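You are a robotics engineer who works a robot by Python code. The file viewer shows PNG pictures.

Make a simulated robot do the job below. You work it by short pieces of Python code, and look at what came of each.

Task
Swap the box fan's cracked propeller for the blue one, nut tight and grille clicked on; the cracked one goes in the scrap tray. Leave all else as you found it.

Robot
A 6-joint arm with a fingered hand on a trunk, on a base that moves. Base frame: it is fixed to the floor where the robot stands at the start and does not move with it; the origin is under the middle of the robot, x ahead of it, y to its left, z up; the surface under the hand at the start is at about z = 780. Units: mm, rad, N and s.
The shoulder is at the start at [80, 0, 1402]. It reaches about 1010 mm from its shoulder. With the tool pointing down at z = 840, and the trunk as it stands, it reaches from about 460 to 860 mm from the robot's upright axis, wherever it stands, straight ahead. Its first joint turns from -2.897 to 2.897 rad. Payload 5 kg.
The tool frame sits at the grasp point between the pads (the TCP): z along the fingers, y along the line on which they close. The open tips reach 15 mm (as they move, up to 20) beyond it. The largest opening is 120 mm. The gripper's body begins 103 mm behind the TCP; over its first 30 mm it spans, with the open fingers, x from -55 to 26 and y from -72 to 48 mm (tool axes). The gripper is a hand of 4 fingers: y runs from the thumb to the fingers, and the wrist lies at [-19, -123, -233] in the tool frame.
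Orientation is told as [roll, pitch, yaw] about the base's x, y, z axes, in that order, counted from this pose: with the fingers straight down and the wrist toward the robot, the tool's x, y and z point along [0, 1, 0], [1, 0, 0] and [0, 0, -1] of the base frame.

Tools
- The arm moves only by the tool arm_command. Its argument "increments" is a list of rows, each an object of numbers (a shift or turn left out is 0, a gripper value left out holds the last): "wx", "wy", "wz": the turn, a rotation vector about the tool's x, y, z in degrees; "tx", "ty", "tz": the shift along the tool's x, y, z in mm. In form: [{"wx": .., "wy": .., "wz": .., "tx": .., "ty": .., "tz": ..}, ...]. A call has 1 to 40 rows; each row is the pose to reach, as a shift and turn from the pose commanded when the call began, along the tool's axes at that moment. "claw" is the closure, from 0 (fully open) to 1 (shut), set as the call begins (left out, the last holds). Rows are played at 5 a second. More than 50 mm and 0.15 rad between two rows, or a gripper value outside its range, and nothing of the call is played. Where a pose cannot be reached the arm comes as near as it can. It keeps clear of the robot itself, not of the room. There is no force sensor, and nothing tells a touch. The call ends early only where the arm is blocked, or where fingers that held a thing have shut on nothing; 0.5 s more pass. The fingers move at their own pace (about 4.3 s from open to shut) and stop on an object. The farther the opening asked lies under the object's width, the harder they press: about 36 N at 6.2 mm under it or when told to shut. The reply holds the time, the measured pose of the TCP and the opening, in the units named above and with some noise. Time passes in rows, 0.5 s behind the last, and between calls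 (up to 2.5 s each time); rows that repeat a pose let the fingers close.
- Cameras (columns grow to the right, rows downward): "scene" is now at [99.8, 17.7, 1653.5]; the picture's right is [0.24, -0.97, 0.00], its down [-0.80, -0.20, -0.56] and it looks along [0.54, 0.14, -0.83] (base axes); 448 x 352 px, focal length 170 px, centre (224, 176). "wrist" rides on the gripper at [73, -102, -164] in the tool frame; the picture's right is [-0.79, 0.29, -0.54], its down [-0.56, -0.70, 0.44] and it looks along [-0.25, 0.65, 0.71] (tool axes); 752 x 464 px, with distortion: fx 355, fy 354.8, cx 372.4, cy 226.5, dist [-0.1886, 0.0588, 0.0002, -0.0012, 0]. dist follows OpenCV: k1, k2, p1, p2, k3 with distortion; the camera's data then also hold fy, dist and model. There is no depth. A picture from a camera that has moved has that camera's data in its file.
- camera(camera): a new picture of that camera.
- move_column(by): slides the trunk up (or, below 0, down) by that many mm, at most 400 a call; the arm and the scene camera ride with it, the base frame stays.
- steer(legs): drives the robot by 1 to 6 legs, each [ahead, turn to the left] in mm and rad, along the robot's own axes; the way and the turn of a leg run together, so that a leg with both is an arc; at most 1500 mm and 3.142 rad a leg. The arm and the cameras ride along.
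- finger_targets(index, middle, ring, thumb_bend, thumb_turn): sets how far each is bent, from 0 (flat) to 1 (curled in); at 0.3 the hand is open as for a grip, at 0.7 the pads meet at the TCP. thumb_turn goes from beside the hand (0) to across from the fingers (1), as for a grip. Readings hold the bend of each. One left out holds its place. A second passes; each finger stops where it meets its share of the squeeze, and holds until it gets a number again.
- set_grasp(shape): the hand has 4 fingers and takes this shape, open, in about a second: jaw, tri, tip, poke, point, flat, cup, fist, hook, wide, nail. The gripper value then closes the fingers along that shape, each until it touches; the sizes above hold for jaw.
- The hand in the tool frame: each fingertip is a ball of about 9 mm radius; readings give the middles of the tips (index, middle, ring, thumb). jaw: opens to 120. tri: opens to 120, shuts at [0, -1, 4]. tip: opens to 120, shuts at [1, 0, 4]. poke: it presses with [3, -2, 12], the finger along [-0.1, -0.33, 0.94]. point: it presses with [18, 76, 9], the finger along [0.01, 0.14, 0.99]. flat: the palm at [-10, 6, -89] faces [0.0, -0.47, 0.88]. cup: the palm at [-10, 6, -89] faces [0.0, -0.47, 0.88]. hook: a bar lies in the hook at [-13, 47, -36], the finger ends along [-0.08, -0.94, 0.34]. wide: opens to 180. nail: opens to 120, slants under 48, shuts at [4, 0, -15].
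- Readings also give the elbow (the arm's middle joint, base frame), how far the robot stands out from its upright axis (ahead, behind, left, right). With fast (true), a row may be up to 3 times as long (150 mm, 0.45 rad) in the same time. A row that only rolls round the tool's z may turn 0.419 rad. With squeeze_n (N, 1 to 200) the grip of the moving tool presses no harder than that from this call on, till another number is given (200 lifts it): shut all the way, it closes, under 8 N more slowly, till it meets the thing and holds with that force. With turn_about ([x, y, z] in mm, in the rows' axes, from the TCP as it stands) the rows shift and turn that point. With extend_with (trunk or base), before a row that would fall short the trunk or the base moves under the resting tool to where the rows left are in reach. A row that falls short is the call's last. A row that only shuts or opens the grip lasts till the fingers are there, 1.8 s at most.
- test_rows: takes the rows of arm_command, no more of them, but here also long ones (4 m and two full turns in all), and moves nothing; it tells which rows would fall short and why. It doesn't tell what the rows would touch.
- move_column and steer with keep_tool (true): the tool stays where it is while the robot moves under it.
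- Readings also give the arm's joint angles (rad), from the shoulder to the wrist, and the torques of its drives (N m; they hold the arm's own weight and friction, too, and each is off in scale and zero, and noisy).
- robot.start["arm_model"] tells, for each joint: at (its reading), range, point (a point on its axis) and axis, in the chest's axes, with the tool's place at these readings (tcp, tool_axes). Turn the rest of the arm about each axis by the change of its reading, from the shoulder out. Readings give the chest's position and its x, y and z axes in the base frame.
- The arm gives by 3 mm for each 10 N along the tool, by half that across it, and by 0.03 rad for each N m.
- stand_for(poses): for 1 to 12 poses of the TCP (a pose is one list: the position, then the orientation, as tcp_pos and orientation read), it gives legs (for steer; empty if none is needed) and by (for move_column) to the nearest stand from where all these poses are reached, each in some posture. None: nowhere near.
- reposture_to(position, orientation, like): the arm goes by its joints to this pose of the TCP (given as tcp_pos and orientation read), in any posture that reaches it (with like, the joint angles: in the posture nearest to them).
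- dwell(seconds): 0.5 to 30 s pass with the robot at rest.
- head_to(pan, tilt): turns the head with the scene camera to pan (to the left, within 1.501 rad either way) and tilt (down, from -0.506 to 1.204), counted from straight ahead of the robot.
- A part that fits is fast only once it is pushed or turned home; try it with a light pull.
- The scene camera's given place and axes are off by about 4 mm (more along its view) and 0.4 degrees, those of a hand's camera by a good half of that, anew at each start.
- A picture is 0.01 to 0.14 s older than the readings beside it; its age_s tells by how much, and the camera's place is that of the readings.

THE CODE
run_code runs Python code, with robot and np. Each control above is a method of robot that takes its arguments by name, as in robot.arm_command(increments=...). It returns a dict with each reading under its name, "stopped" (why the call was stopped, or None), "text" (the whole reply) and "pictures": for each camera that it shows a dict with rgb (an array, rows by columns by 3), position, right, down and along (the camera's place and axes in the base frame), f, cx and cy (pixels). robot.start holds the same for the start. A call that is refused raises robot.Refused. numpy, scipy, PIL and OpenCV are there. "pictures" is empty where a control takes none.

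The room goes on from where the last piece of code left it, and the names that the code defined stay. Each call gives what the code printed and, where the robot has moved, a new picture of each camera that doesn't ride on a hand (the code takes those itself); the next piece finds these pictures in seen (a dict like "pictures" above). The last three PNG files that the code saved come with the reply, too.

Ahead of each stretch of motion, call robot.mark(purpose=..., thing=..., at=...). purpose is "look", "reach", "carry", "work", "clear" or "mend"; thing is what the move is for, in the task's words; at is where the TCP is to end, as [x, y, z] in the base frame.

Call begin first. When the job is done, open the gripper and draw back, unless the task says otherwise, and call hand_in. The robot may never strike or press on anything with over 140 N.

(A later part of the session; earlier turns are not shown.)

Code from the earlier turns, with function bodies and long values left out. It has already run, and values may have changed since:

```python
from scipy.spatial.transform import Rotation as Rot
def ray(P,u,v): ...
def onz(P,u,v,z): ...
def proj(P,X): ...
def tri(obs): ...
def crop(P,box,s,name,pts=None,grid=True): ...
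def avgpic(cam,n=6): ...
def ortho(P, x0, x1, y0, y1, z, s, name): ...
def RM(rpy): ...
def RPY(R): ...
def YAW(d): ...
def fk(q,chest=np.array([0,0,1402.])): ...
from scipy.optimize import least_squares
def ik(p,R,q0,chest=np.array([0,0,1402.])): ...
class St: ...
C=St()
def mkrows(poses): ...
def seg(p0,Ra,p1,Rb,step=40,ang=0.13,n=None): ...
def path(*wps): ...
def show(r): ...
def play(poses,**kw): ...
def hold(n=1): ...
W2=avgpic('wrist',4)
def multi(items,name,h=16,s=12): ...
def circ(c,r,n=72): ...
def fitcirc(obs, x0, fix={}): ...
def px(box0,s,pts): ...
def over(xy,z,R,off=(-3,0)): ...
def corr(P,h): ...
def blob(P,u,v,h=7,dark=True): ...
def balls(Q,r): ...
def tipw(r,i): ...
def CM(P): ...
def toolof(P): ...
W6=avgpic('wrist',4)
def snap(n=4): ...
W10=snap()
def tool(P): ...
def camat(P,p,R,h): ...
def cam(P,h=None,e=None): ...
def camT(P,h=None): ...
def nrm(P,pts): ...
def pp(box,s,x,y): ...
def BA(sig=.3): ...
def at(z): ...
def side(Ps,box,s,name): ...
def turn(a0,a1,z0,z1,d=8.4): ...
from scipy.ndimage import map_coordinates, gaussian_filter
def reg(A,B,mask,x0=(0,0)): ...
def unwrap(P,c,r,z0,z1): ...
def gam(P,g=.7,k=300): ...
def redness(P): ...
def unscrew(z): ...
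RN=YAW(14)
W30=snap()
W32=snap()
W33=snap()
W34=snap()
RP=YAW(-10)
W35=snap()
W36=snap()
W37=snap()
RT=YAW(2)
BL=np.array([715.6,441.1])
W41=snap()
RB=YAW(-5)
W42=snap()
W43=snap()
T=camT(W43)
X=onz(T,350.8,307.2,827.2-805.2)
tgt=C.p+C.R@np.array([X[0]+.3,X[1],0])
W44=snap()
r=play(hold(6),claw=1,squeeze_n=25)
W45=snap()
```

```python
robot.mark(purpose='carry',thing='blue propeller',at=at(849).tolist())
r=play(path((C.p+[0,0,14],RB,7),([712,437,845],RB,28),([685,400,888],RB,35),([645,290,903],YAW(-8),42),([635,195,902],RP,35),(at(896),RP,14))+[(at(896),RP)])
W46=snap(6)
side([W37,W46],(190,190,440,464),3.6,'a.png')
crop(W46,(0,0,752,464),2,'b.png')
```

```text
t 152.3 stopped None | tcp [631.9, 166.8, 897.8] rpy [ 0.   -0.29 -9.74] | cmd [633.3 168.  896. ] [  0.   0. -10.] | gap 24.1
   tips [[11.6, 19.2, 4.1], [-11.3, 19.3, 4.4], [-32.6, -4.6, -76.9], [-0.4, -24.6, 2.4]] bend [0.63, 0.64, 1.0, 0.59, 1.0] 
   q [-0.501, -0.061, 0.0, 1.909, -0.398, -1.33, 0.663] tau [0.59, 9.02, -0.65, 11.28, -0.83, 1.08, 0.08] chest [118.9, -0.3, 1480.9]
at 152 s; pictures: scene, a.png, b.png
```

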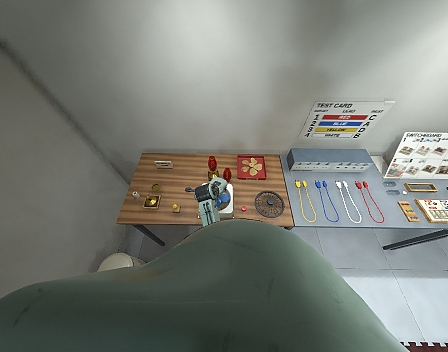

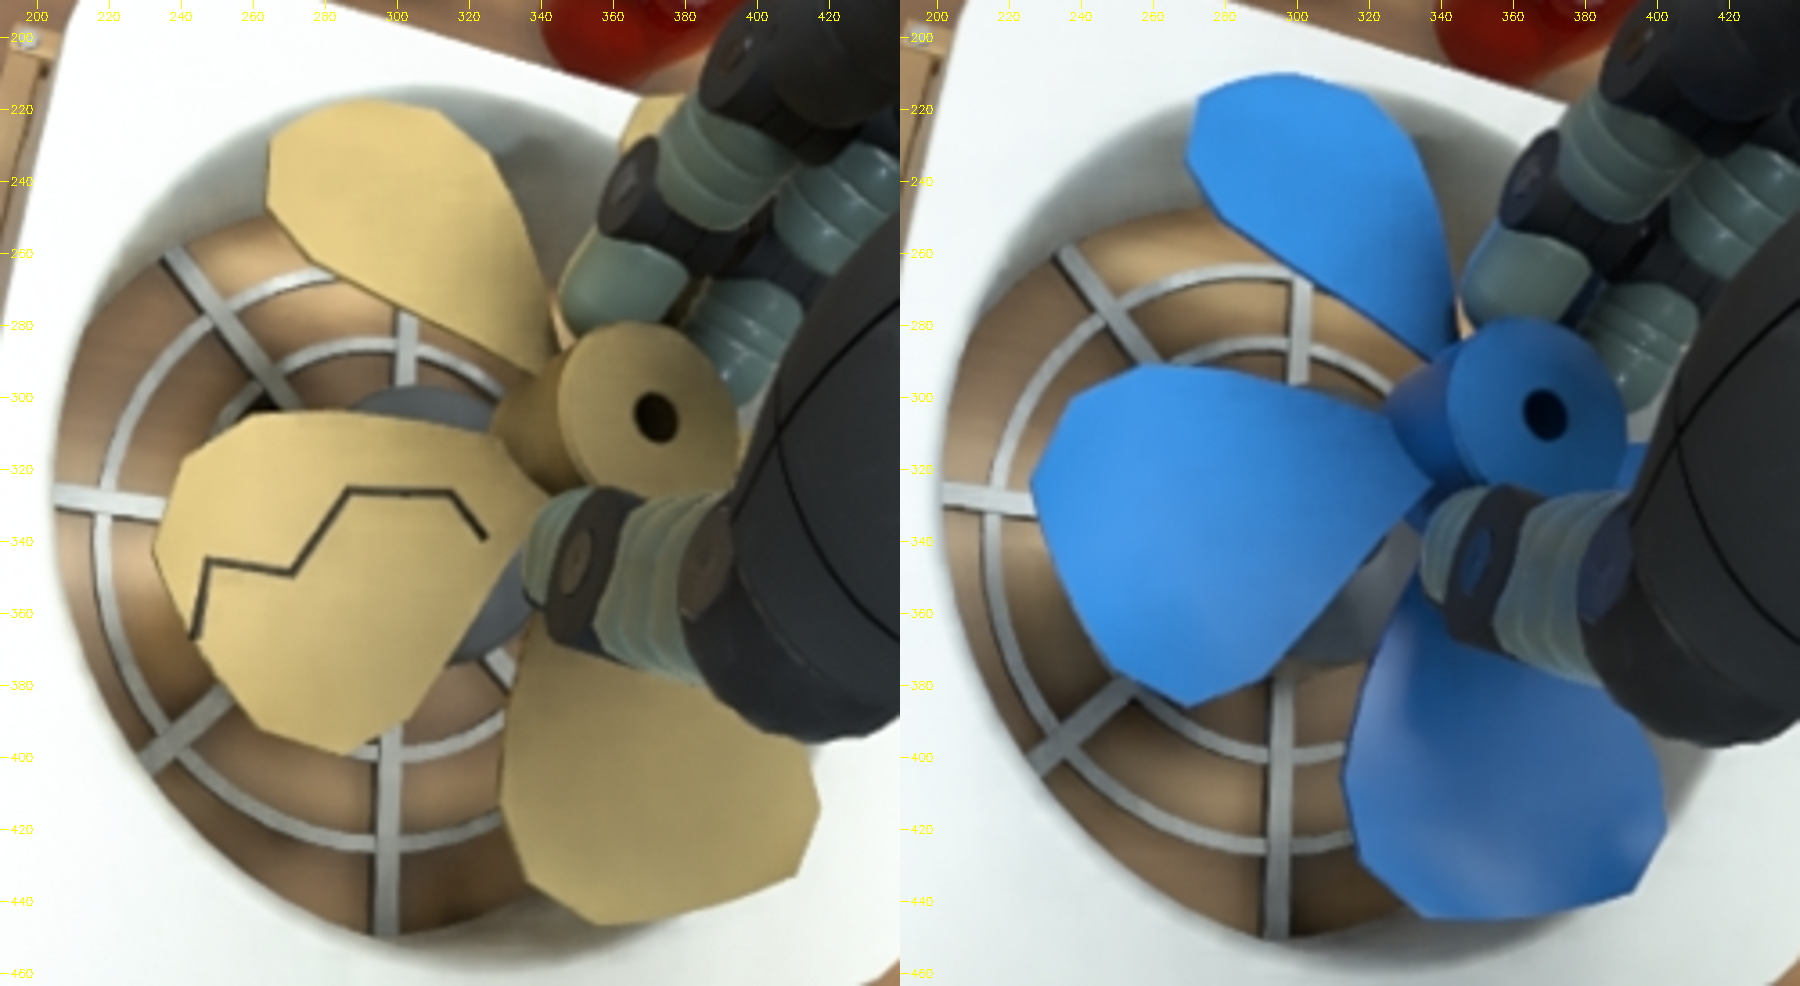

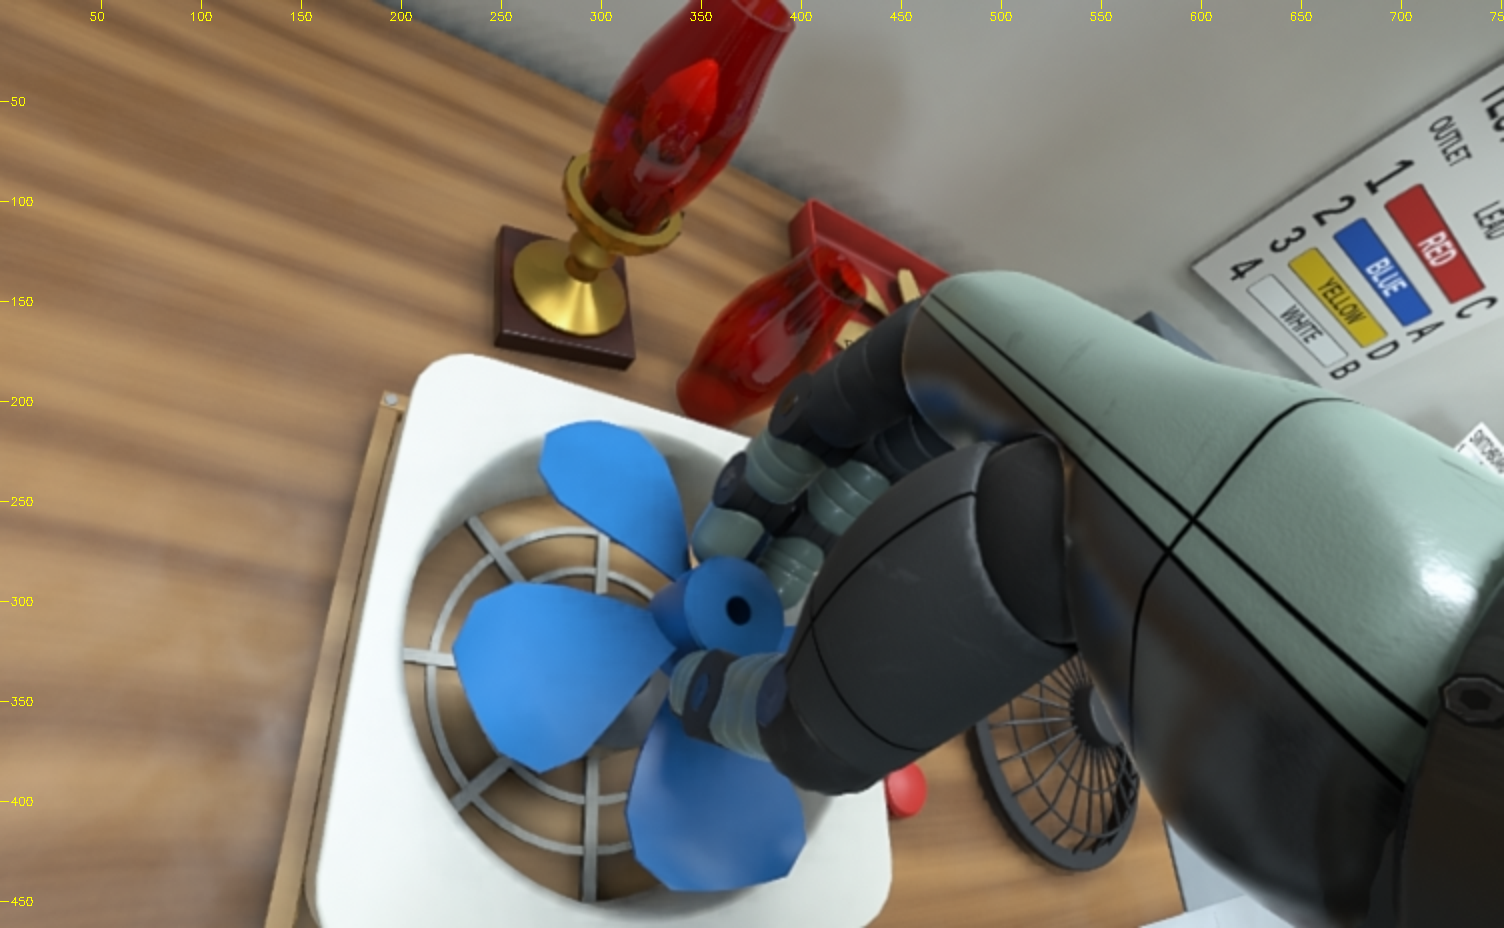

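```python
def samp(P,uv):
    a=P['rgb'].astype(float)
    return np.stack([map_coordinates(a[...,c],[uv[:,1],uv[:,0]],order=1) for c in range(3)],1)
def ringfit(P,c0,z0=786,R0_=62,hw=7,dbg=None):
    Q=cam(P);c=np.array(c0,float);R=R0_
    for it in range(3):
        pts=[]
        for a in np.radians(np.arange(0,360,1.5)):
            rr=R+np.arange(-hw,hw+.01,.1);X=np.c_[c[0]+rr*np.cos(a),c[1]+rr*np.sin(a),rr*0+z0]
            uv=proj(Q,X)
            if uv[:,1].max()>462: continue
            s=samp(P,uv);k=s[:,2]/(s[:,0]+1);g=s[:,1]/(s[:,0]+1)
            e=np.r_[0:12,-12:0]
            if not(k[e].max()<.76 and g[e].max()<.86 and s[e,0].min()>60 and .88<k.max()<1.1): continue
            if s[np.argmax(k),0]<90: continue
            w=s[:,2]-np.mean(k[e])*s[:,0];w=np.clip(w-.4*w.max(),0,None)
            if (w>0).sum()>55: continue
            r_=(w*rr).sum()/w.sum();pts.append([c[0]+r_*np.cos(a),c[1]+r_*np.sin(a)])
        pts=np.array(pts)
        s=least_squares(lambda x:np.hypot(*(pts-x[:2]).T)-x[2],[*c,R],loss='soft_l1',f_scale=.15);c=s.x[:2];R=s.x[2];hw=5
    if dbg: crop(Q,(150,200,440,464),4,dbg,np.c_[pts,pts[:,0]*0+z0])
    return c,R,len(pts),np.median(np.abs(s.fun)),pts
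ortho(cam(W42),545,720,80,255,786,6,'a.png')
for n,P in dict(W34=W34,W35=W35,W36=W36,W37=W37,W42=W42,W46=W46).items():
    try: print(n,ringfit(P,[633,168],R0_=61,dbg='b.png' if n=='W46' else None)[:4],P['T'][0])
    except Exception as e: print(n,e)
multi([(W34,345,316),(W35,375,301),(W36,378,300),(W42,296,326),(W37,371,305),(W46,368,304),(W45,368,304)],'c.png')
```

```text
W34 (array([635.44, 166.68]), np.float64(65.96351412363073), 24, np.float64(0.05713727893645171)) [631.91 168.59 885.57]
W35 (array([635.87, 165.14]), np.float64(66.11988212859633), 35, np.float64(0.0546090232405021)) [633.34 167.77 852.03]
W36 (array([636.03, 165.18]), np.float64(66.53791419432487), 29, np.float64(0.03607130473577058)) [633.31 168.69 847.45]
W37 (array([634.6 , 165.51]), np.float64(66.07221846447179), 81, np.float64(0.058671786866483444)) [632.04 168.01 898.51]
W42 operands could not be broadcast together with shapes (0,) (2,) 
W46 (array([634.65, 165.94]), np.float64(66.09859484580606), 30, np.float64(0.0440394508410904)) [632.16 166.71 897.23]
at 152 s; pictures: b.png, t.png, c.png
```

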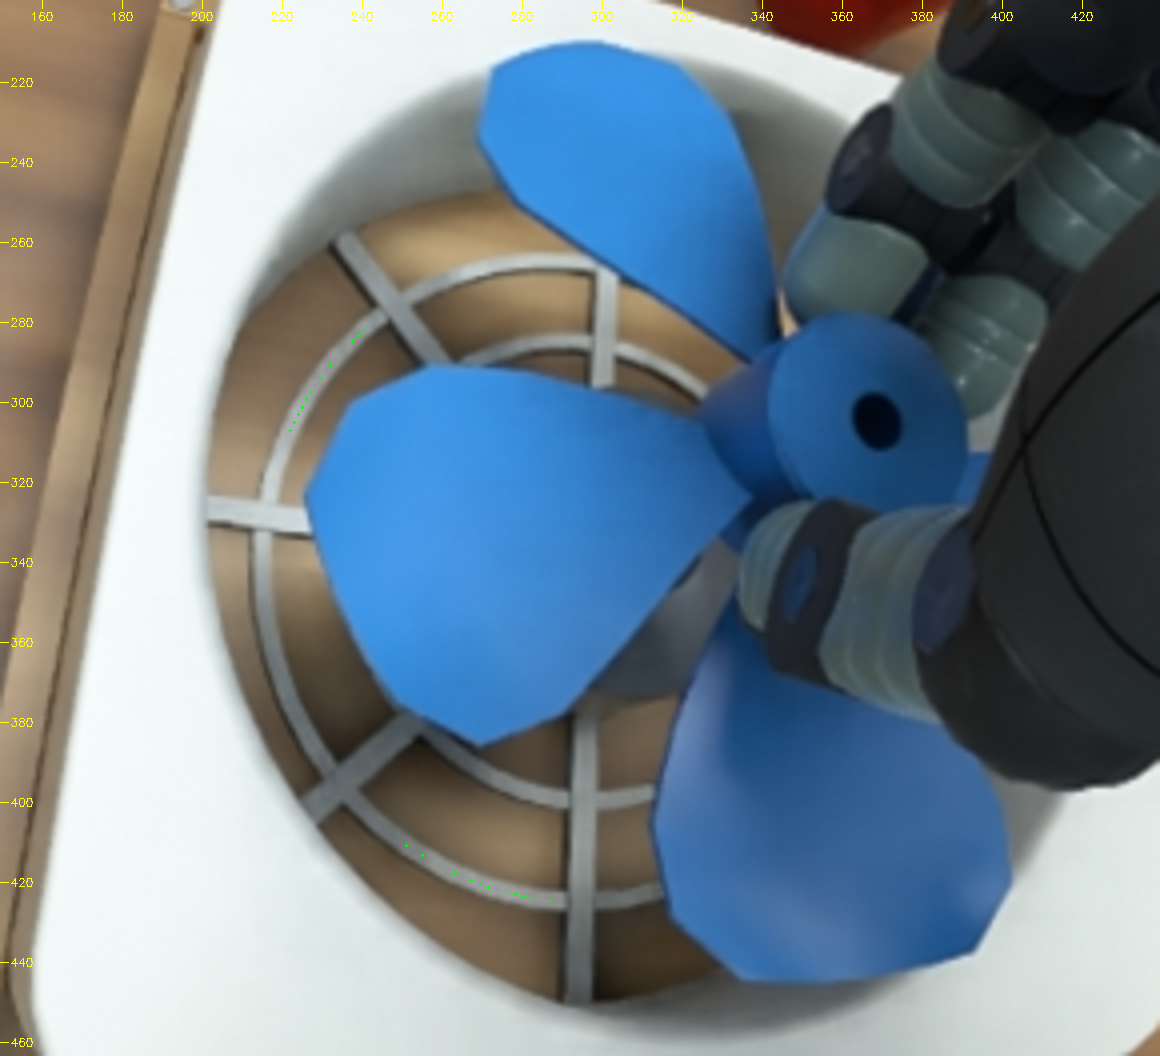

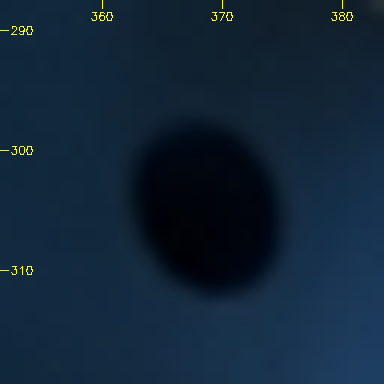

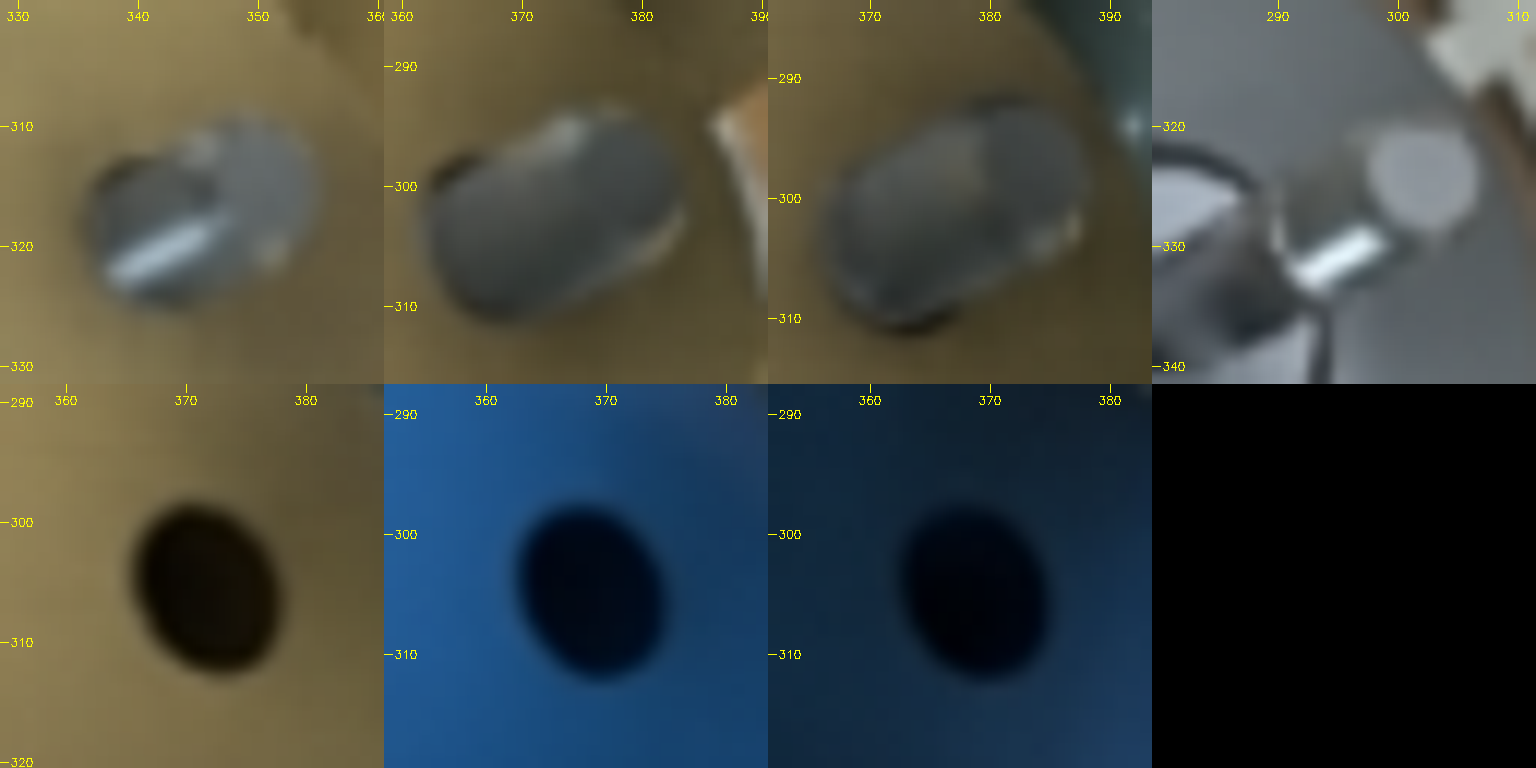

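```python
tip=[(W34,350.4,314.4),(W35,378.9,298.4),(W36,383.5,296.8),(W42,302.2,324.3)]
print('tip',tri([(cam(P),u,v) for P,u,v in tip]))
for P,u,v in tip: print(onz(cam(P),u,v,861.5))
for P,u,v in [(W34,341,318.8),(W35,367.2,304.3),(W36,371.6,304.0)]: print('hole',onz(cam(P),u,v,850))
def cs(box,s,l,ox=0): return [None if a is None else pp(box,s,a[0]-ox,a[1]) for a in l]
# corner order from low edge to high edge: A,B,C,D,E,F
PV=[(W37,(371.7,305.4),{0:cs((190,190),3.6,[(245,414),(185,457),(153,550),(257,726),(343,755),(408,716)]),-1:cs((190,190),3.6,[(489,152),(440,111),(364,99),(272,138),(268,205),(311,259)]),1:cs((190,190),3.6,[(500,795),(528,881),(603,925),(794,877),(821,807),None])}),
(W46,(368.6,304.8),{0:cs((190,190),3.6,[(1146,364),(1071,397),(1030,483),(1112,671),(1188,707),(1264,680)],900),-1:cs((190,190),3.6,[(1410,138),(1367,94),(1293,72),(1199,98),(1187,160),(1222,217)],900),1:cs((190,190),3.6,[(1342,772),(1360,861),(1425,918),(1633,893),(1667,830),None],900)}),
(W43,(350.8,307.2),{0:cs((200,200),5,[(255,471),(162,513),(108,618),(201,846),(296,894),(391,862)]),-1:cs((200,200),5,[(608,191),(548,130),(451,102),(327,134),(308,215),(353,292)]),1:cs((200,200),5,[(497,990),(517,1098),(601,1175),(867,1149),(913,1072),None])}),
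(W36,(371.6,304.0),{0:cs((200,200),3.6,[(212,369),(151,410),(117,500),(218,680),(302,710),(370,673)]),-1:cs((200,200),3.6,[None,(408,64),(334,50),(241,89),(237,156),(277,212)]),1:cs((200,200),3.6,[(459,752),(486,838),(558,883),(752,837),(779,769),None])})]
m0=np.array([[62,-35,-24],[71,-30,-23],[75,-20,-19],[74,0,-9],[68,6,-8],[58,9,-8]],float)
def pmodel(m,k):
    a=np.radians(m[:,1]+72*k);return np.c_[m[:,0]*np.cos(a),m[:,0]*np.sin(a),m[:,2]]
def f(x,pr=False):
    m=x[:18].reshape(6,3);out=[]
    for i,(P,h,d) in enumerate(PV):
        e=x[18+6*i:24+6*i];Q=cam(P);R=Rot.from_euler('zxy',e[3:],degrees=True).as_matrix()
        out+=list((proj(Q,e[:3])[0]-h)/.15)
        for k,l in d.items():
            uv=proj(Q,pmodel(m,k)@R.T+e[:3])
            for a,b in zip(uv,l):
                if b is not None: out+=list((a-b)/.4)
        if P is W43 or P is W36: out+=list(e[4:]/.15)
    out+=[m[3,1],(x[18+6*3+2]-850)/.05]
    return np.array(out)
x0=np.r_[m0.ravel(),[632,168,901,148,0,0],[632,167,897,140,0,0],[717,441,805,145,0,0],[633,168,850,148,0,0]]
s=least_squares(f,x0,loss='soft_l1');print(np.std(s.fun));print(s.x[:18].reshape(6,3));print(s.x[18:].reshape(-1,6))
PM=s.x[:18].reshape(6,3)
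for P in (W36,W37,W46):
    c,R,*_=ringfit(P,[635,165.5],R0_=66);Q=cam(P);k=65.0/R;print(Q['position']+k*(np.r_[c,786]-Q['position']))
```

```text
tip (array([633.63, 167.77, 861.25]), [[0.5, -0.4], [-0.8, 0.8], [0.7, 0.7], [-0.2, -0.8]])
[633.02 167.96 861.5 ]
[634.15 167.51 861.5 ]
[633.75 168.4  861.5 ]
[633.09 167.56 861.5 ]
hole [632.63 168.35 850.  ]
hole [633.99 168.01 850.  ]
hole [632.85 168.62 850.  ]
1.1182820544562677
[[ 58.   -38.57 -22.16]
 [ 68.12 -32.03 -22.55]
 [ 74.25 -21.61 -22.76]
 [ 74.25   0.    -9.62]
 [ 68.13   8.11  -9.7 ]
 [ 58.05  11.69  -9.85]]
[[631.07 167.42 900.46 142.93  -0.92   1.03]
 [631.02 167.85 898.56 137.03   1.16  -0.97]
 [716.58 441.05 806.42 140.78  -0.    -0.03]
 [632.89 168.39 850.   142.52  -0.09   0.08]]
[634.22 167.18 789.43]
[633.18 167.01 790.52]
[633.21 167.44 790.22]
at 152 s; pictures: none, as the robot has not moved
```

```python
r=play(path((C.p+[1.7,.6,-10],RP,4)))
W47=snap(6)
def holeW(P,dz=.8):
    u,v=blob(P,368.6,304.8,h=10);Q=cam(P);return (round(u,2),round(v,2)),onz(Q,u,v,P['T'][0][2]+dz)
def axisW(P):
    c,R,n,*_=ringfit(P,[635,165.5],R0_=66,hw=5);Q=cam(P);k=65.0/R;return Q['position']+k*(np.r_[c,786]-Q['position']),n
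print(holeW(W46),axisW(W46));print(holeW(W47),axisW(W47));print(axisW(W35),axisW(W36),axisW(W37))
pts=np.vstack([circ([633.2,168,790],65,120),circ([633.2,168,852],80,120)])
crop(cam(W47),(150,190,440,464),4,'a.png',pts)
crop(cam(W42),(150,190,440,464),4,'b.png',np.vstack([pts,[[633.2,168,861.3]]]))
```

```text
t 153.4 stopped None | tcp [636.0, 167.4, 885.8] rpy [-0.11 -0.29 -9.74] | cmd [635.  168.6 886. ] [  0.   0. -10.] | gap 24.1
   tips [[11.6, 19.2, 4.1], [-11.3, 19.3, 4.4], [-32.6, -4.6, -76.9], [-0.4, -24.6, 2.4]] bend [0.63, 0.64, 1.0, 0.59, 1.0] 
   q [-0.501, -0.059, 0.0, 1.878, -0.403, -1.302, 0.675] tau [2.3, 7.77, -0.63, 11.71, -0.84, 1.2, 0.13] chest [119.0, -0.1, 1480.9]
((np.float64(368.76), np.float64(304.74)), array([631.45, 167.42, 898.03])) (array([633.21, 167.44, 790.22]), 33)
((np.float64(368.79), np.float64(304.8)), array([634.83, 168.58, 887.05])) (array([634.6 , 167.62, 789.68]), 22)
(array([634.36, 166.69, 789.91]), 36) (array([634.22, 167.18, 789.43]), 34) (array([633.18, 167.01, 790.52]), 81)
at 153 s; pictures: scene, a.png, b.png
```

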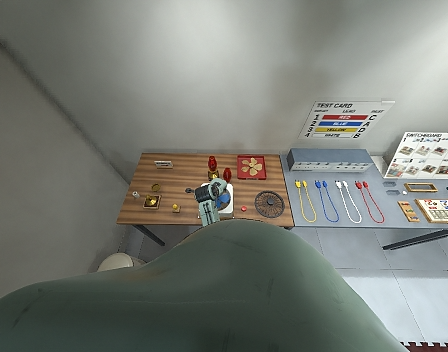

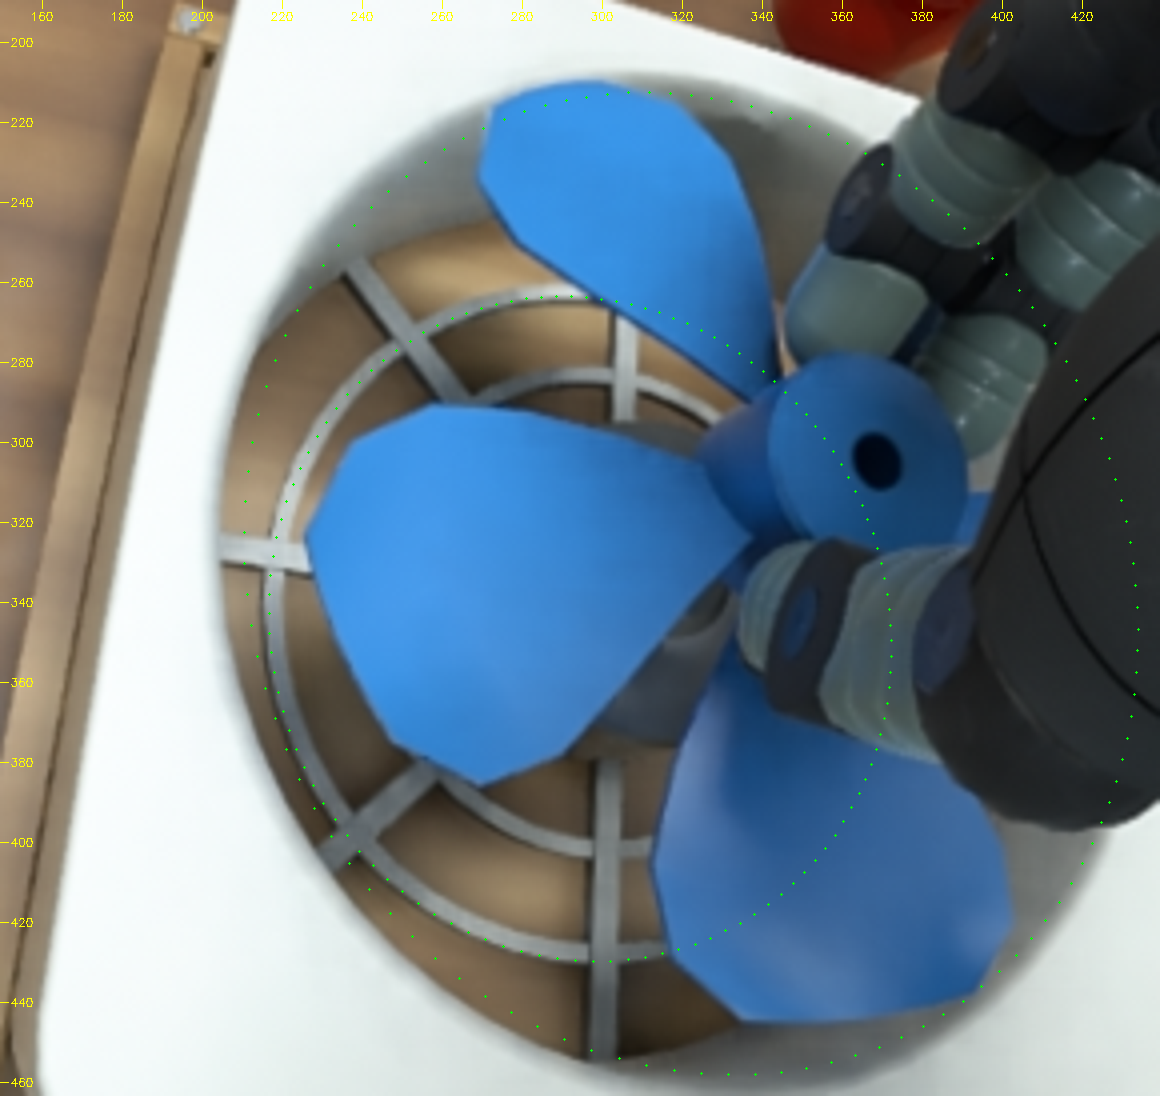

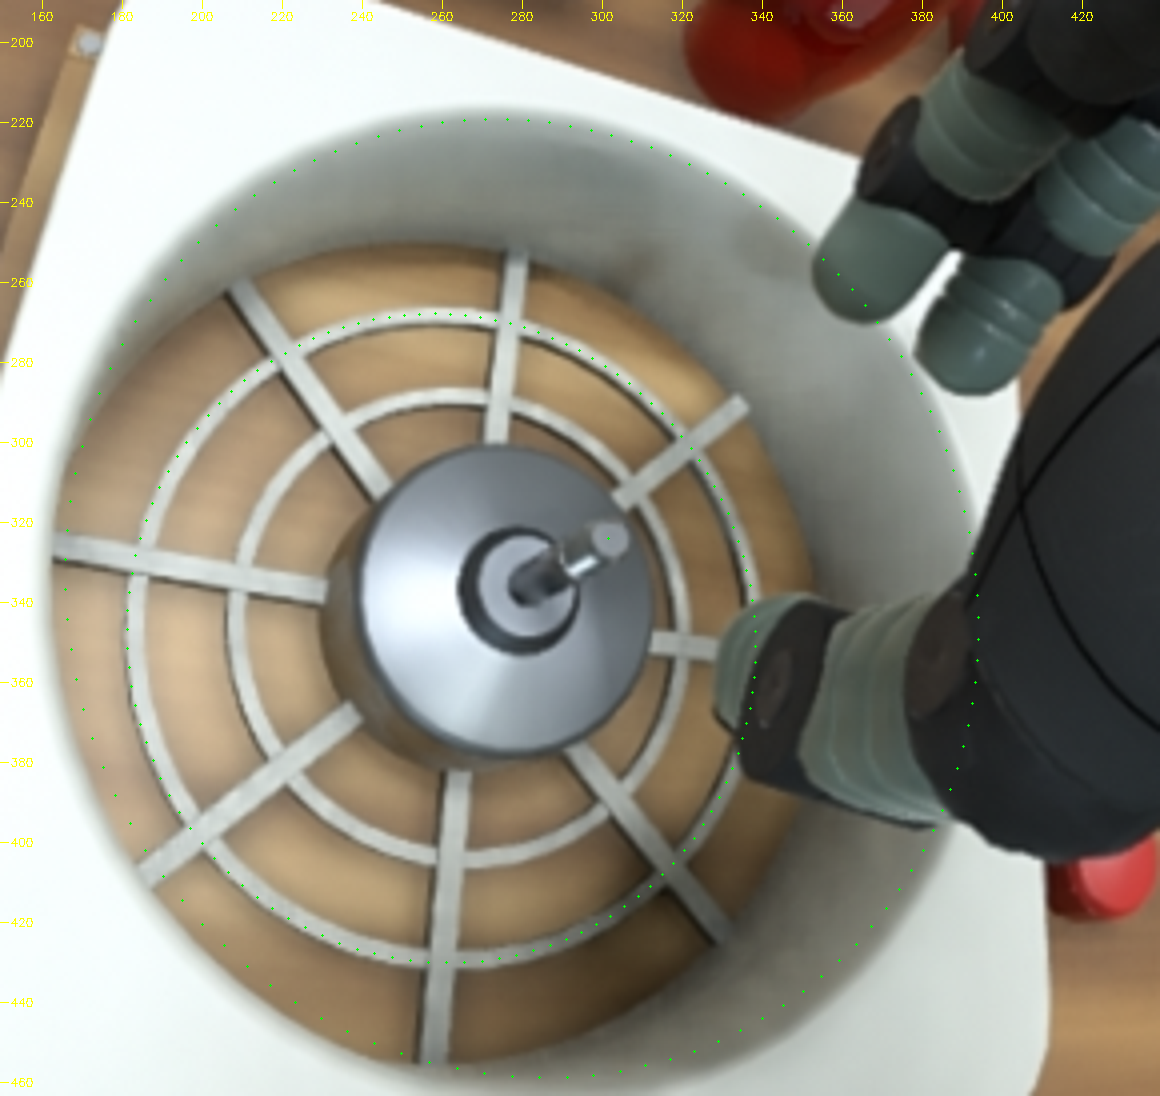

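```python
p=C.p+[-.7,.4,0]
r=play([(p+[0,0,-1],RP)]+seg(p+[0,0,-1],RP,p+[0,0,-9],RP,2))
W48=snap(6)
print(holeW(W48),axisW(W48))
side([W47,W48],(190,190,440,464),3.6,'a.png')
```

```text
t 154.7 stopped None | tcp [633.0, 166.9, 877.1] rpy [-0.11 -0.29 -9.74] | cmd [634.3 169.  877. ] [  0.   0. -10.] | gap 24.2
   tips [[11.6, 19.2, 4.1], [-11.9, 18.4, 2.7], [-32.6, -4.6, -76.9], [0.9, -23.9, 3.2]] bend [0.64, 0.65, 1.0, 0.59, 1.0] 
   q [-0.503, -0.065, 0.0, 1.854, -0.407, -1.278, 0.689] tau [1.57, 7.84, 0.19, 11.79, -0.86, 1.41, 0.11] chest [119.1, -0.1, 1480.9]
((np.float64(368.18), np.float64(304.79)), array([632.85, 168.05, 877.15])) (array([633.74, 166.4 , 788.63]), 17)
at 155 s; pictures: scene, a.png
```

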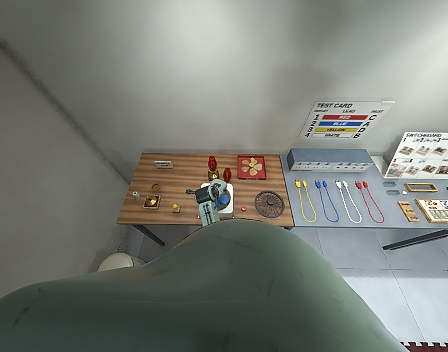

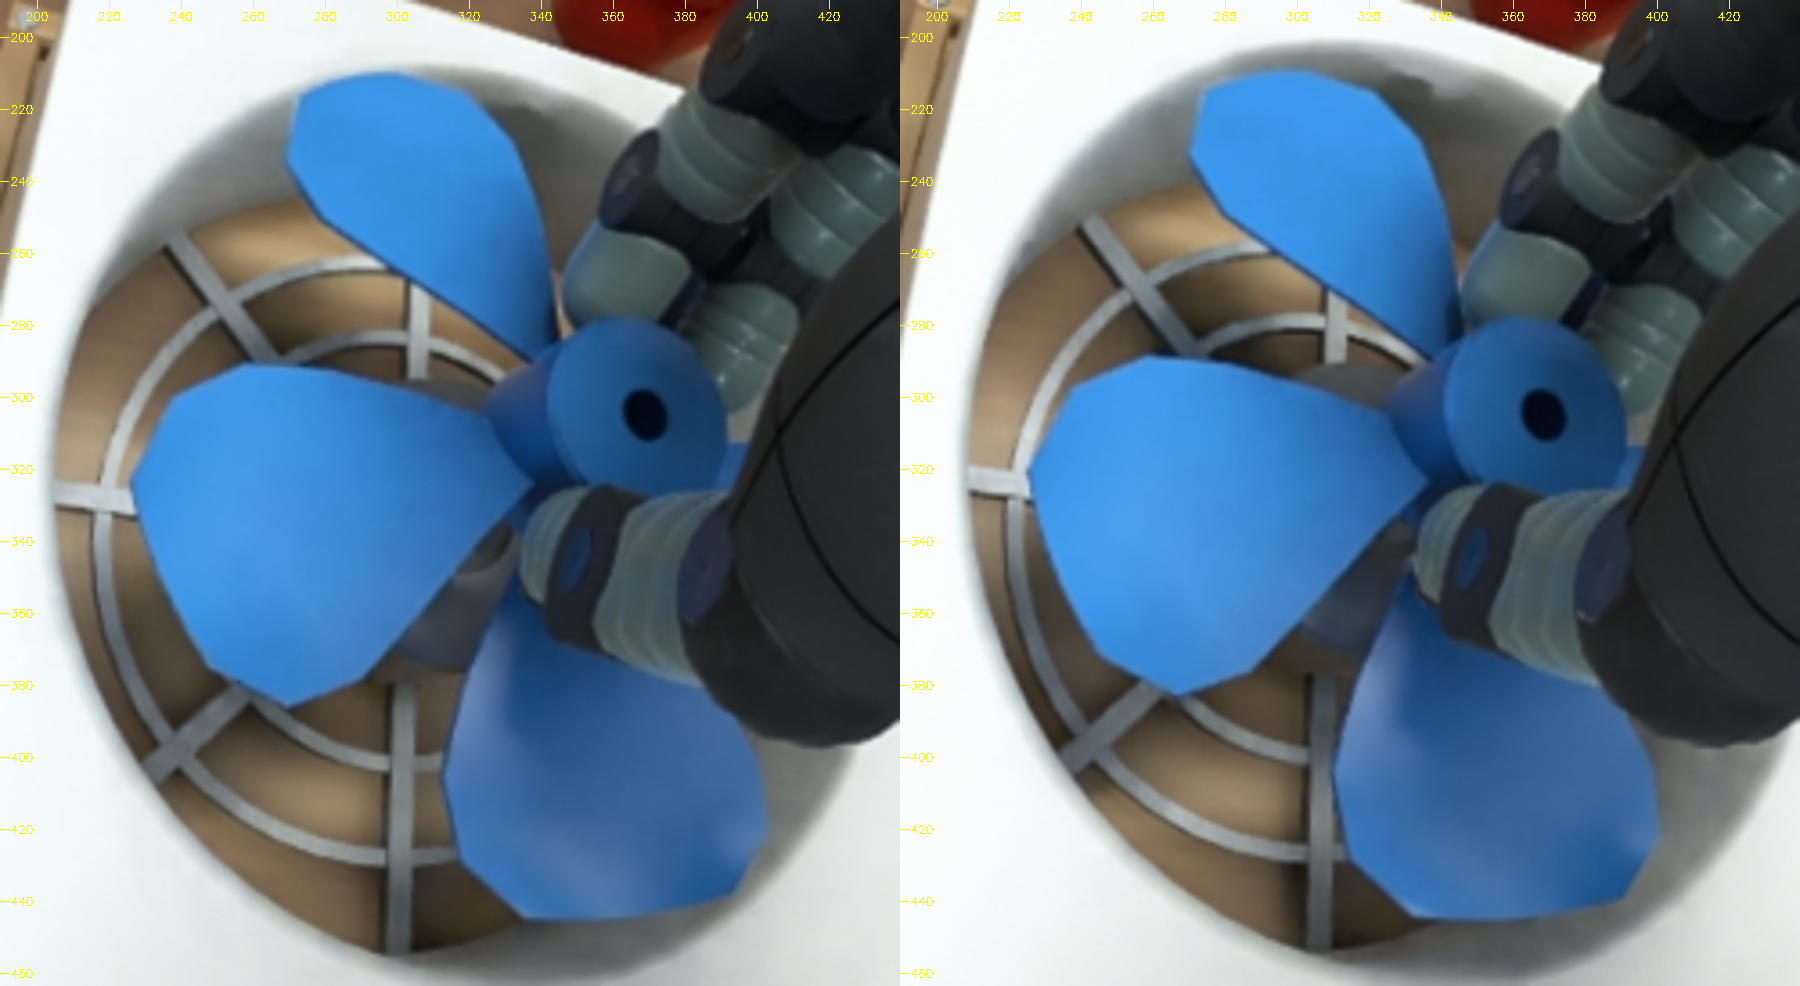

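```python
p=C.p.copy();p[:2]+=[-.3,0];p[2]=846
r=play(path((p,RP,4)))
W49=snap(6)
side([W36,gam(W49,.85,280)],(290,230,430,390),6,'a.png')
```

```text
t 156.5 stopped None | tcp [633.5, 168.4, 848.3] rpy [ 0.   -0.29 -9.74] | cmd [634. 169. 846.] [  0.   0. -10.] | gap 24.8
   tips [[10.7, 19.2, 3.7], [-11.9, 18.4, 2.7], [-32.6, -4.6, -76.9], [0.0, -24.3, 3.4]] bend [0.64, 0.65, 1.0, 0.59, 1.0] 
   q [-0.503, -0.068, 0.0, 1.773, -0.419, -1.201, 0.726] tau [0.68, 6.63, -0.43, 9.09, -0.49, 0.98, -0.07] chest [118.8, -0.3, 1481.0]
at 157 s; pictures: scene, a.png
```

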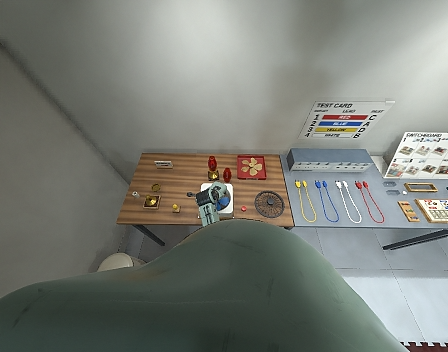

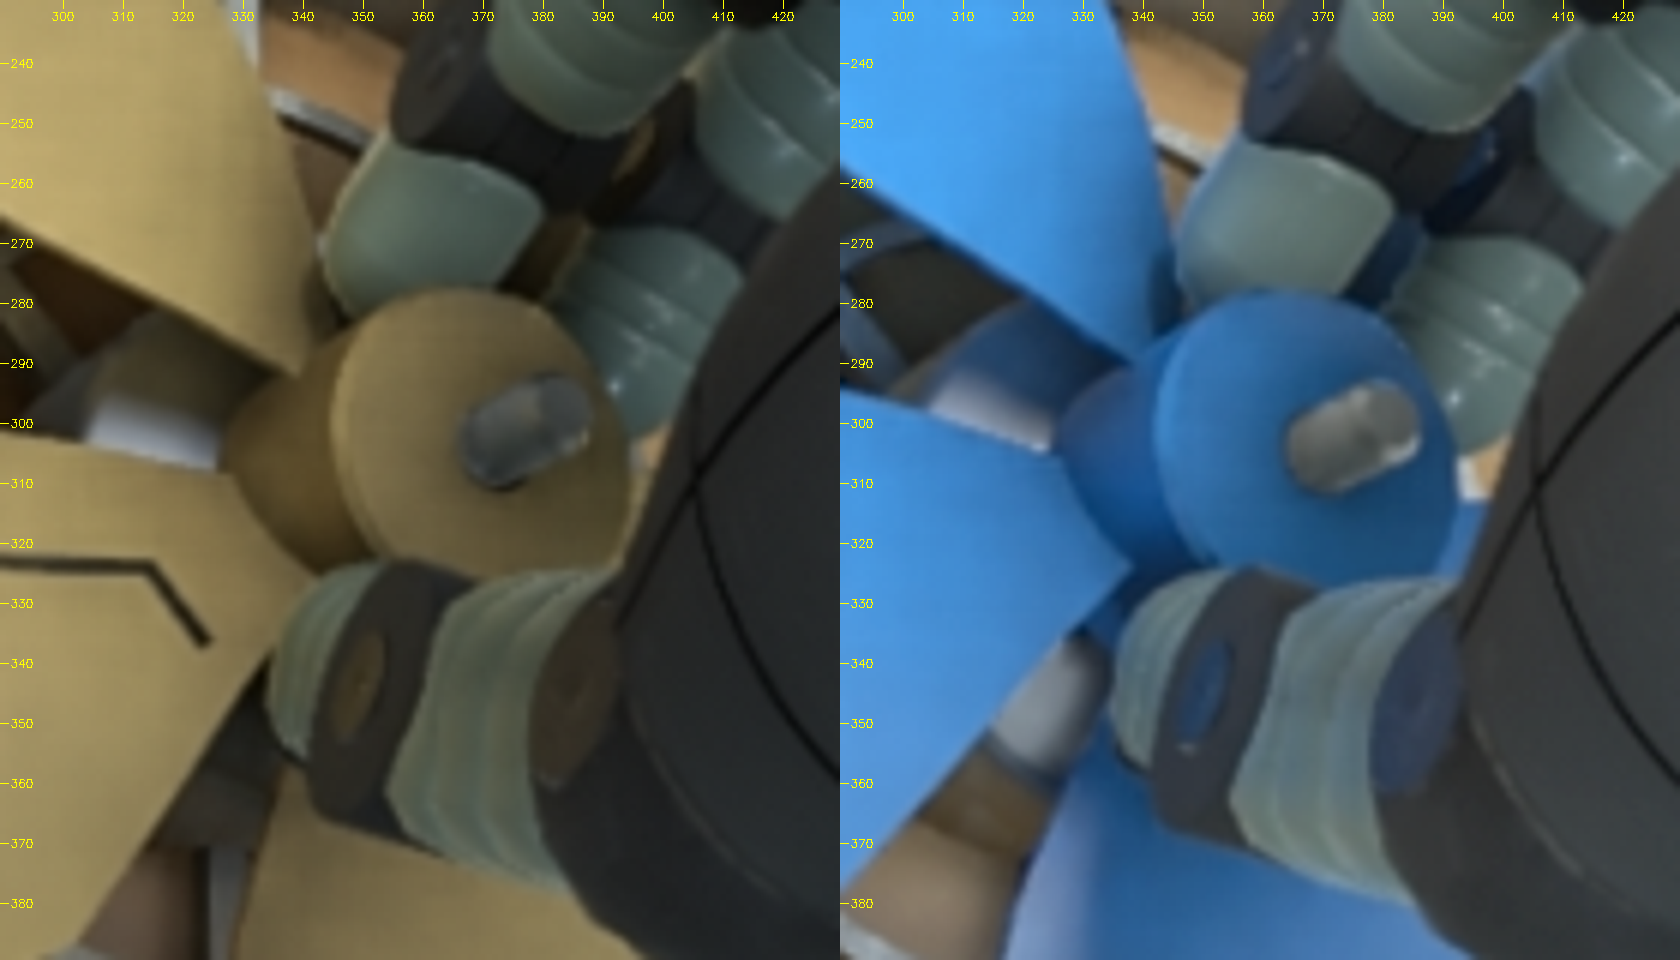

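```python
robot.mark(purpose='clear',thing='blue propeller',at=[634,165,885])
r=play([(np.array([634,169,848.5]),RP)]+[(np.array([634,169,849.]),RP)]*2+[(np.array([634,169,z]),RP) for z in (852,858,868,882)],claw=0.63)
W50=snap()
robot.mark(purpose='reach',thing='nut',at=[632,0,796])
r=play(path(([634,150,893],YAW(-6),25),([633,50,890],YAW(8),45),([632,10,870],YAW(12),45),([632,0,840],RN,35),([632,0,820],RN,12)))
W51=snap()
side([W50,W51],(200,200,440,464),3.6,'a.png')
X=onz(camT(W33),338,317.5,829.2-797.5);print(X,onz(cam(W33),338,317.5,797.5))
crop(cam(W51),(300,260,400,370),8,'b.png',circ([631.5,-.4,797.5],12.5))
```

```text
t 158.3 stopped None | tcp [633.2, 168.3, 882.6] rpy [ 0.06 -0.46 -9.8 ] | cmd [634. 169. 882.] [  0.   0. -10.] | gap 43.2
   tips [[10.6, 31.7, 4.7], [-11.0, 31.2, 5.4], [-33.1, -9.0, -66.2], [0.0, -34.0, 4.4]] bend [0.55, 0.55, 0.95, 0.56, 1.0] 
   q [-0.504, -0.061, 0.0, 1.868, -0.405, -1.292, 0.684] tau [1.34, 8.42, -0.36, 12.3, -0.75, 1.04, -0.09] chest [118.9, -0.1, 1480.9]
t 160.3 stopped None | tcp [632.0, -1.5, 820.3] rpy [ 0.06 -0.29 14.15] | cmd [632.   0. 820.] [ 0.  0. 14.] | gap 43.1
   tips [[10.6, 31.7, 4.7], [-11.0, 31.2, 5.4], [-33.1, -9.0, -66.2], [-0.1, -32.4, 4.1]] bend [0.55, 0.55, 0.95, 0.56, 1.0] 
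   q [0.159, -0.143, 0.0, 1.768, 0.284, -1.035, -0.478] tau [0.81, 5.34, 0.47, 11.35, 0.25, 1.27, -0.16] chest [119.2, -0.3, 1480.9]
[ 3.19 -1.48 31.7 ] [629.01   2.19 797.5 ]
at 160 s; pictures: scene, a.png, b.png
```

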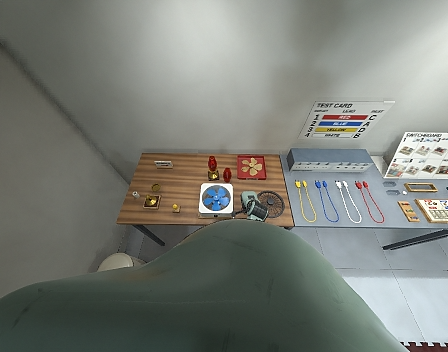

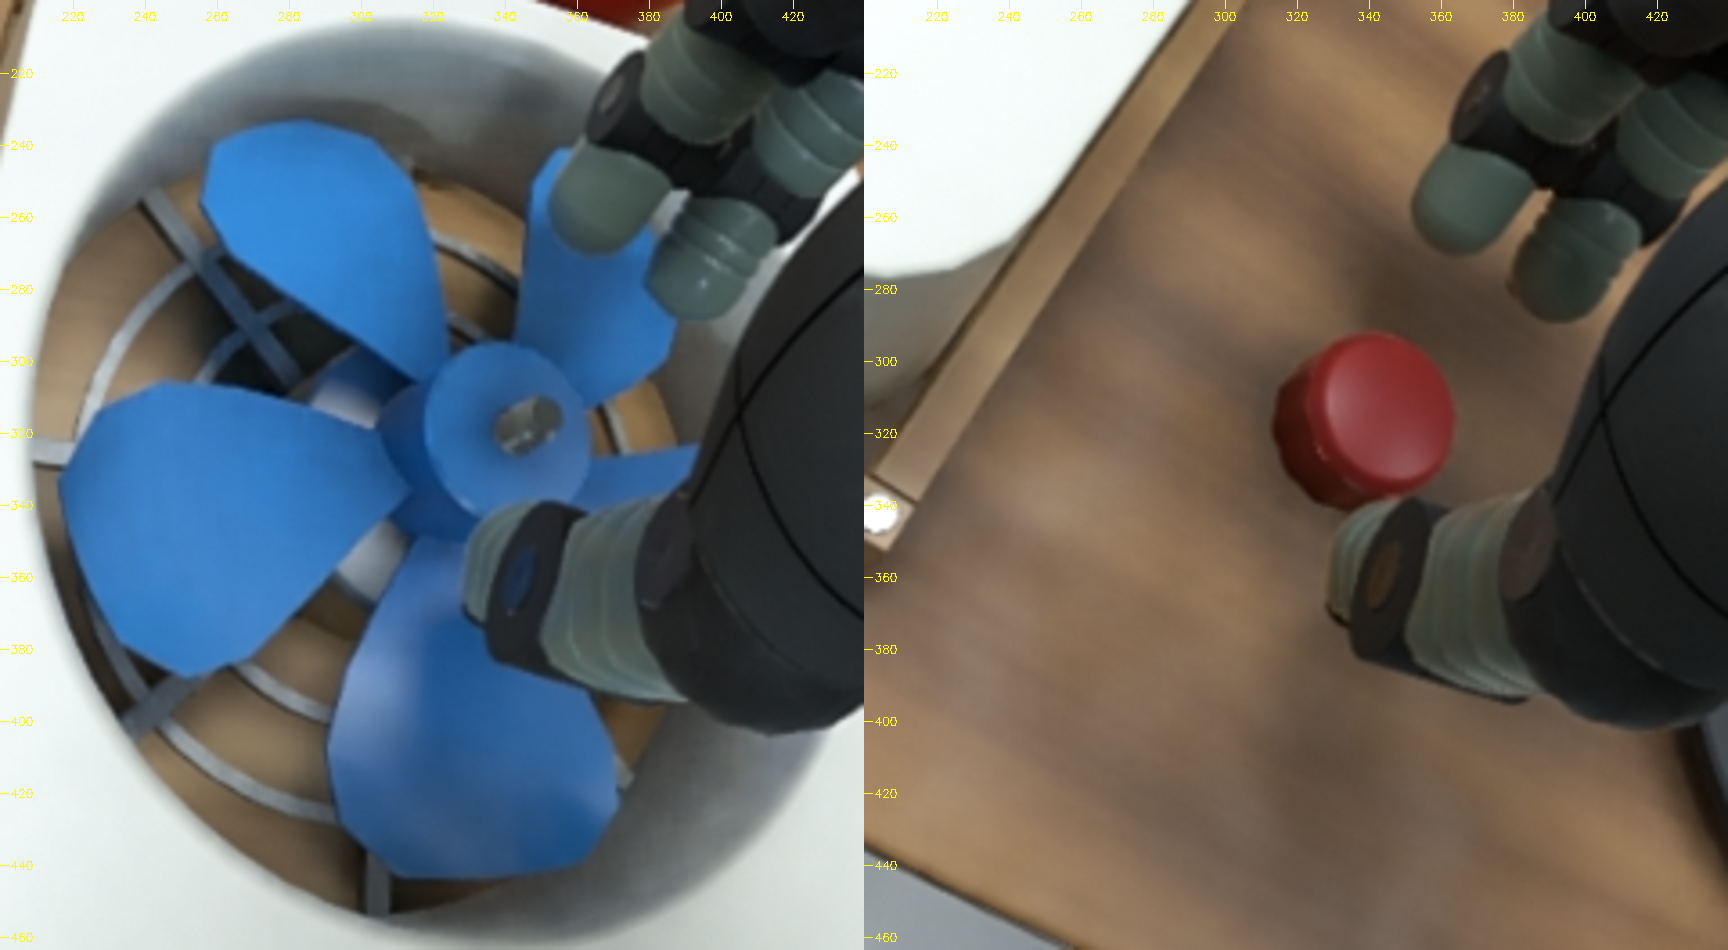

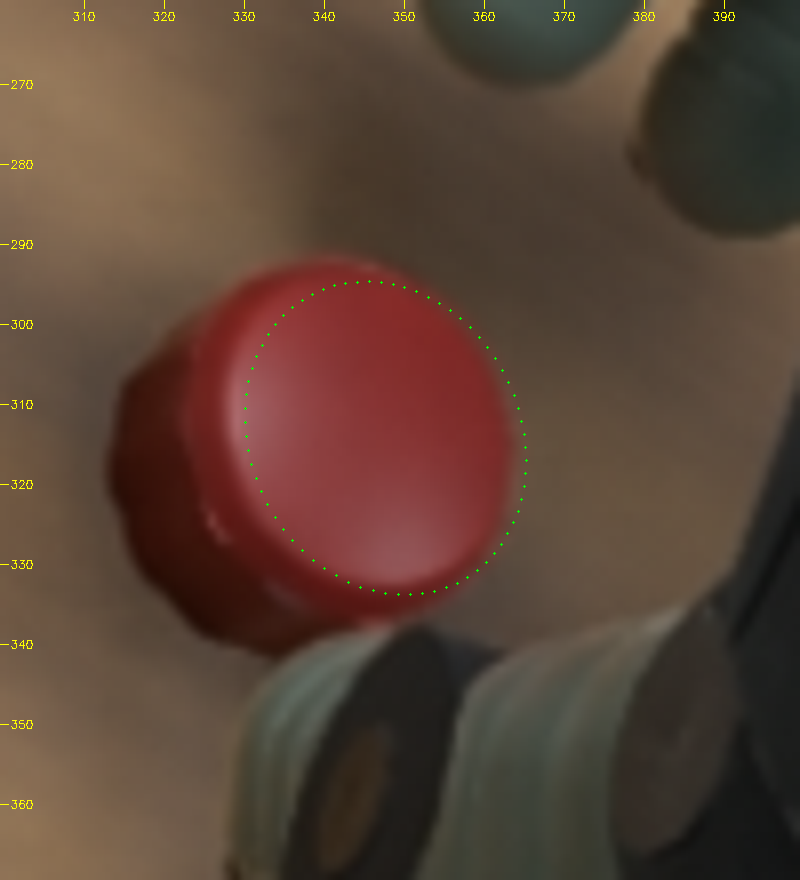

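```python
p=np.array([631.2,2.2,796.])
r=play(path((p+[0,0,7],RN,9),(p,RN,4)))
W52=snap()
r=play(hold(5),claw=1,squeeze_n=25)
W53=snap()
assert 14<r['finger_gap']<26
robot.mark(purpose='carry',thing='nut',at=at(872).tolist())
r=play(path((p+[0,0,12],RN,6),([632,4,850],YAW(22),25),([632,20,885],YAW(36),25),([633,95,900],YAW(80),30),(at(897),YAW(122),30),(at(886),YAW(130),6))+[(at(886),YAW(130))])
W54=snap(6)
side([gam(W32),gam(W53)],(310,250,410,370),8,'a.png')
side([W30,W54],(200,200,440,464),3.6,'b.png')
```

```text
t 161.4 stopped None | tcp [630.3, 0.3, 795.3] rpy [ 0.06 -0.29 14.15] | cmd [631.2   2.2 796. ] [ 0.  0. 14.] | gap 43.1
   tips [[10.6, 31.7, 4.7], [-11.0, 31.2, 5.4], [-33.1, -9.0, -66.2], [-0.1, -32.4, 4.1]] bend [0.55, 0.55, 0.95, 0.56, 1.0] 
   q [0.15, -0.14, 0.0, 1.693, 0.293, -0.963, -0.494] tau [2.23, 6.65, 0.02, 11.4, 0.59, 1.28, -0.02] chest [119.1, -0.1, 1480.9]
t 163.5 stopped None | tcp [630.2, 0.2, 795.3] rpy [ 0.06 -0.29 14.15] | cmd [631.2   2.2 796. ] [ 0.  0. 14.] | gap 20.3
   tips [[11.6, 19.1, 3.6], [-12.1, 18.1, 4.4], [-33.6, -6.0, -74.7], [0.7, -20.0, 3.3]] bend [0.64, 0.64, 1.0, 0.63, 1.0] 
   q [0.152, -0.14, 0.0, 1.693, 0.291, -0.963, -0.494] tau [1.31, 5.7, -0.36, 10.94, 0.44, 1.23, -0.03] chest [119.0, -0.1, 1480.9]
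t 168.1 stopped None | tcp [632.0, 166.8, 885.7] rpy [ -0.06   0.11 130.12] | cmd [633.3 168.  886. ] [  0.   0. 130.] | gap 18.4
   tips [[11.9, 18.2, 3.8], [-11.3, 19.0, 5.2], [-32.5, -5.3, -77.0], [0.2, -20.1, 2.3]] bend [0.64, 0.63, 1.0, 0.63, 1.0] 
   q [-0.162, 0.394, 0.0, 1.286, 0.595, -1.976, -1.951] tau [1.09, 16.27, -0.53, 9.24, 0.93, -0.25, 0.0] chest [119.1, -0.1, 1480.9]
at 168 s; pictures: scene, a.png, b.png
```

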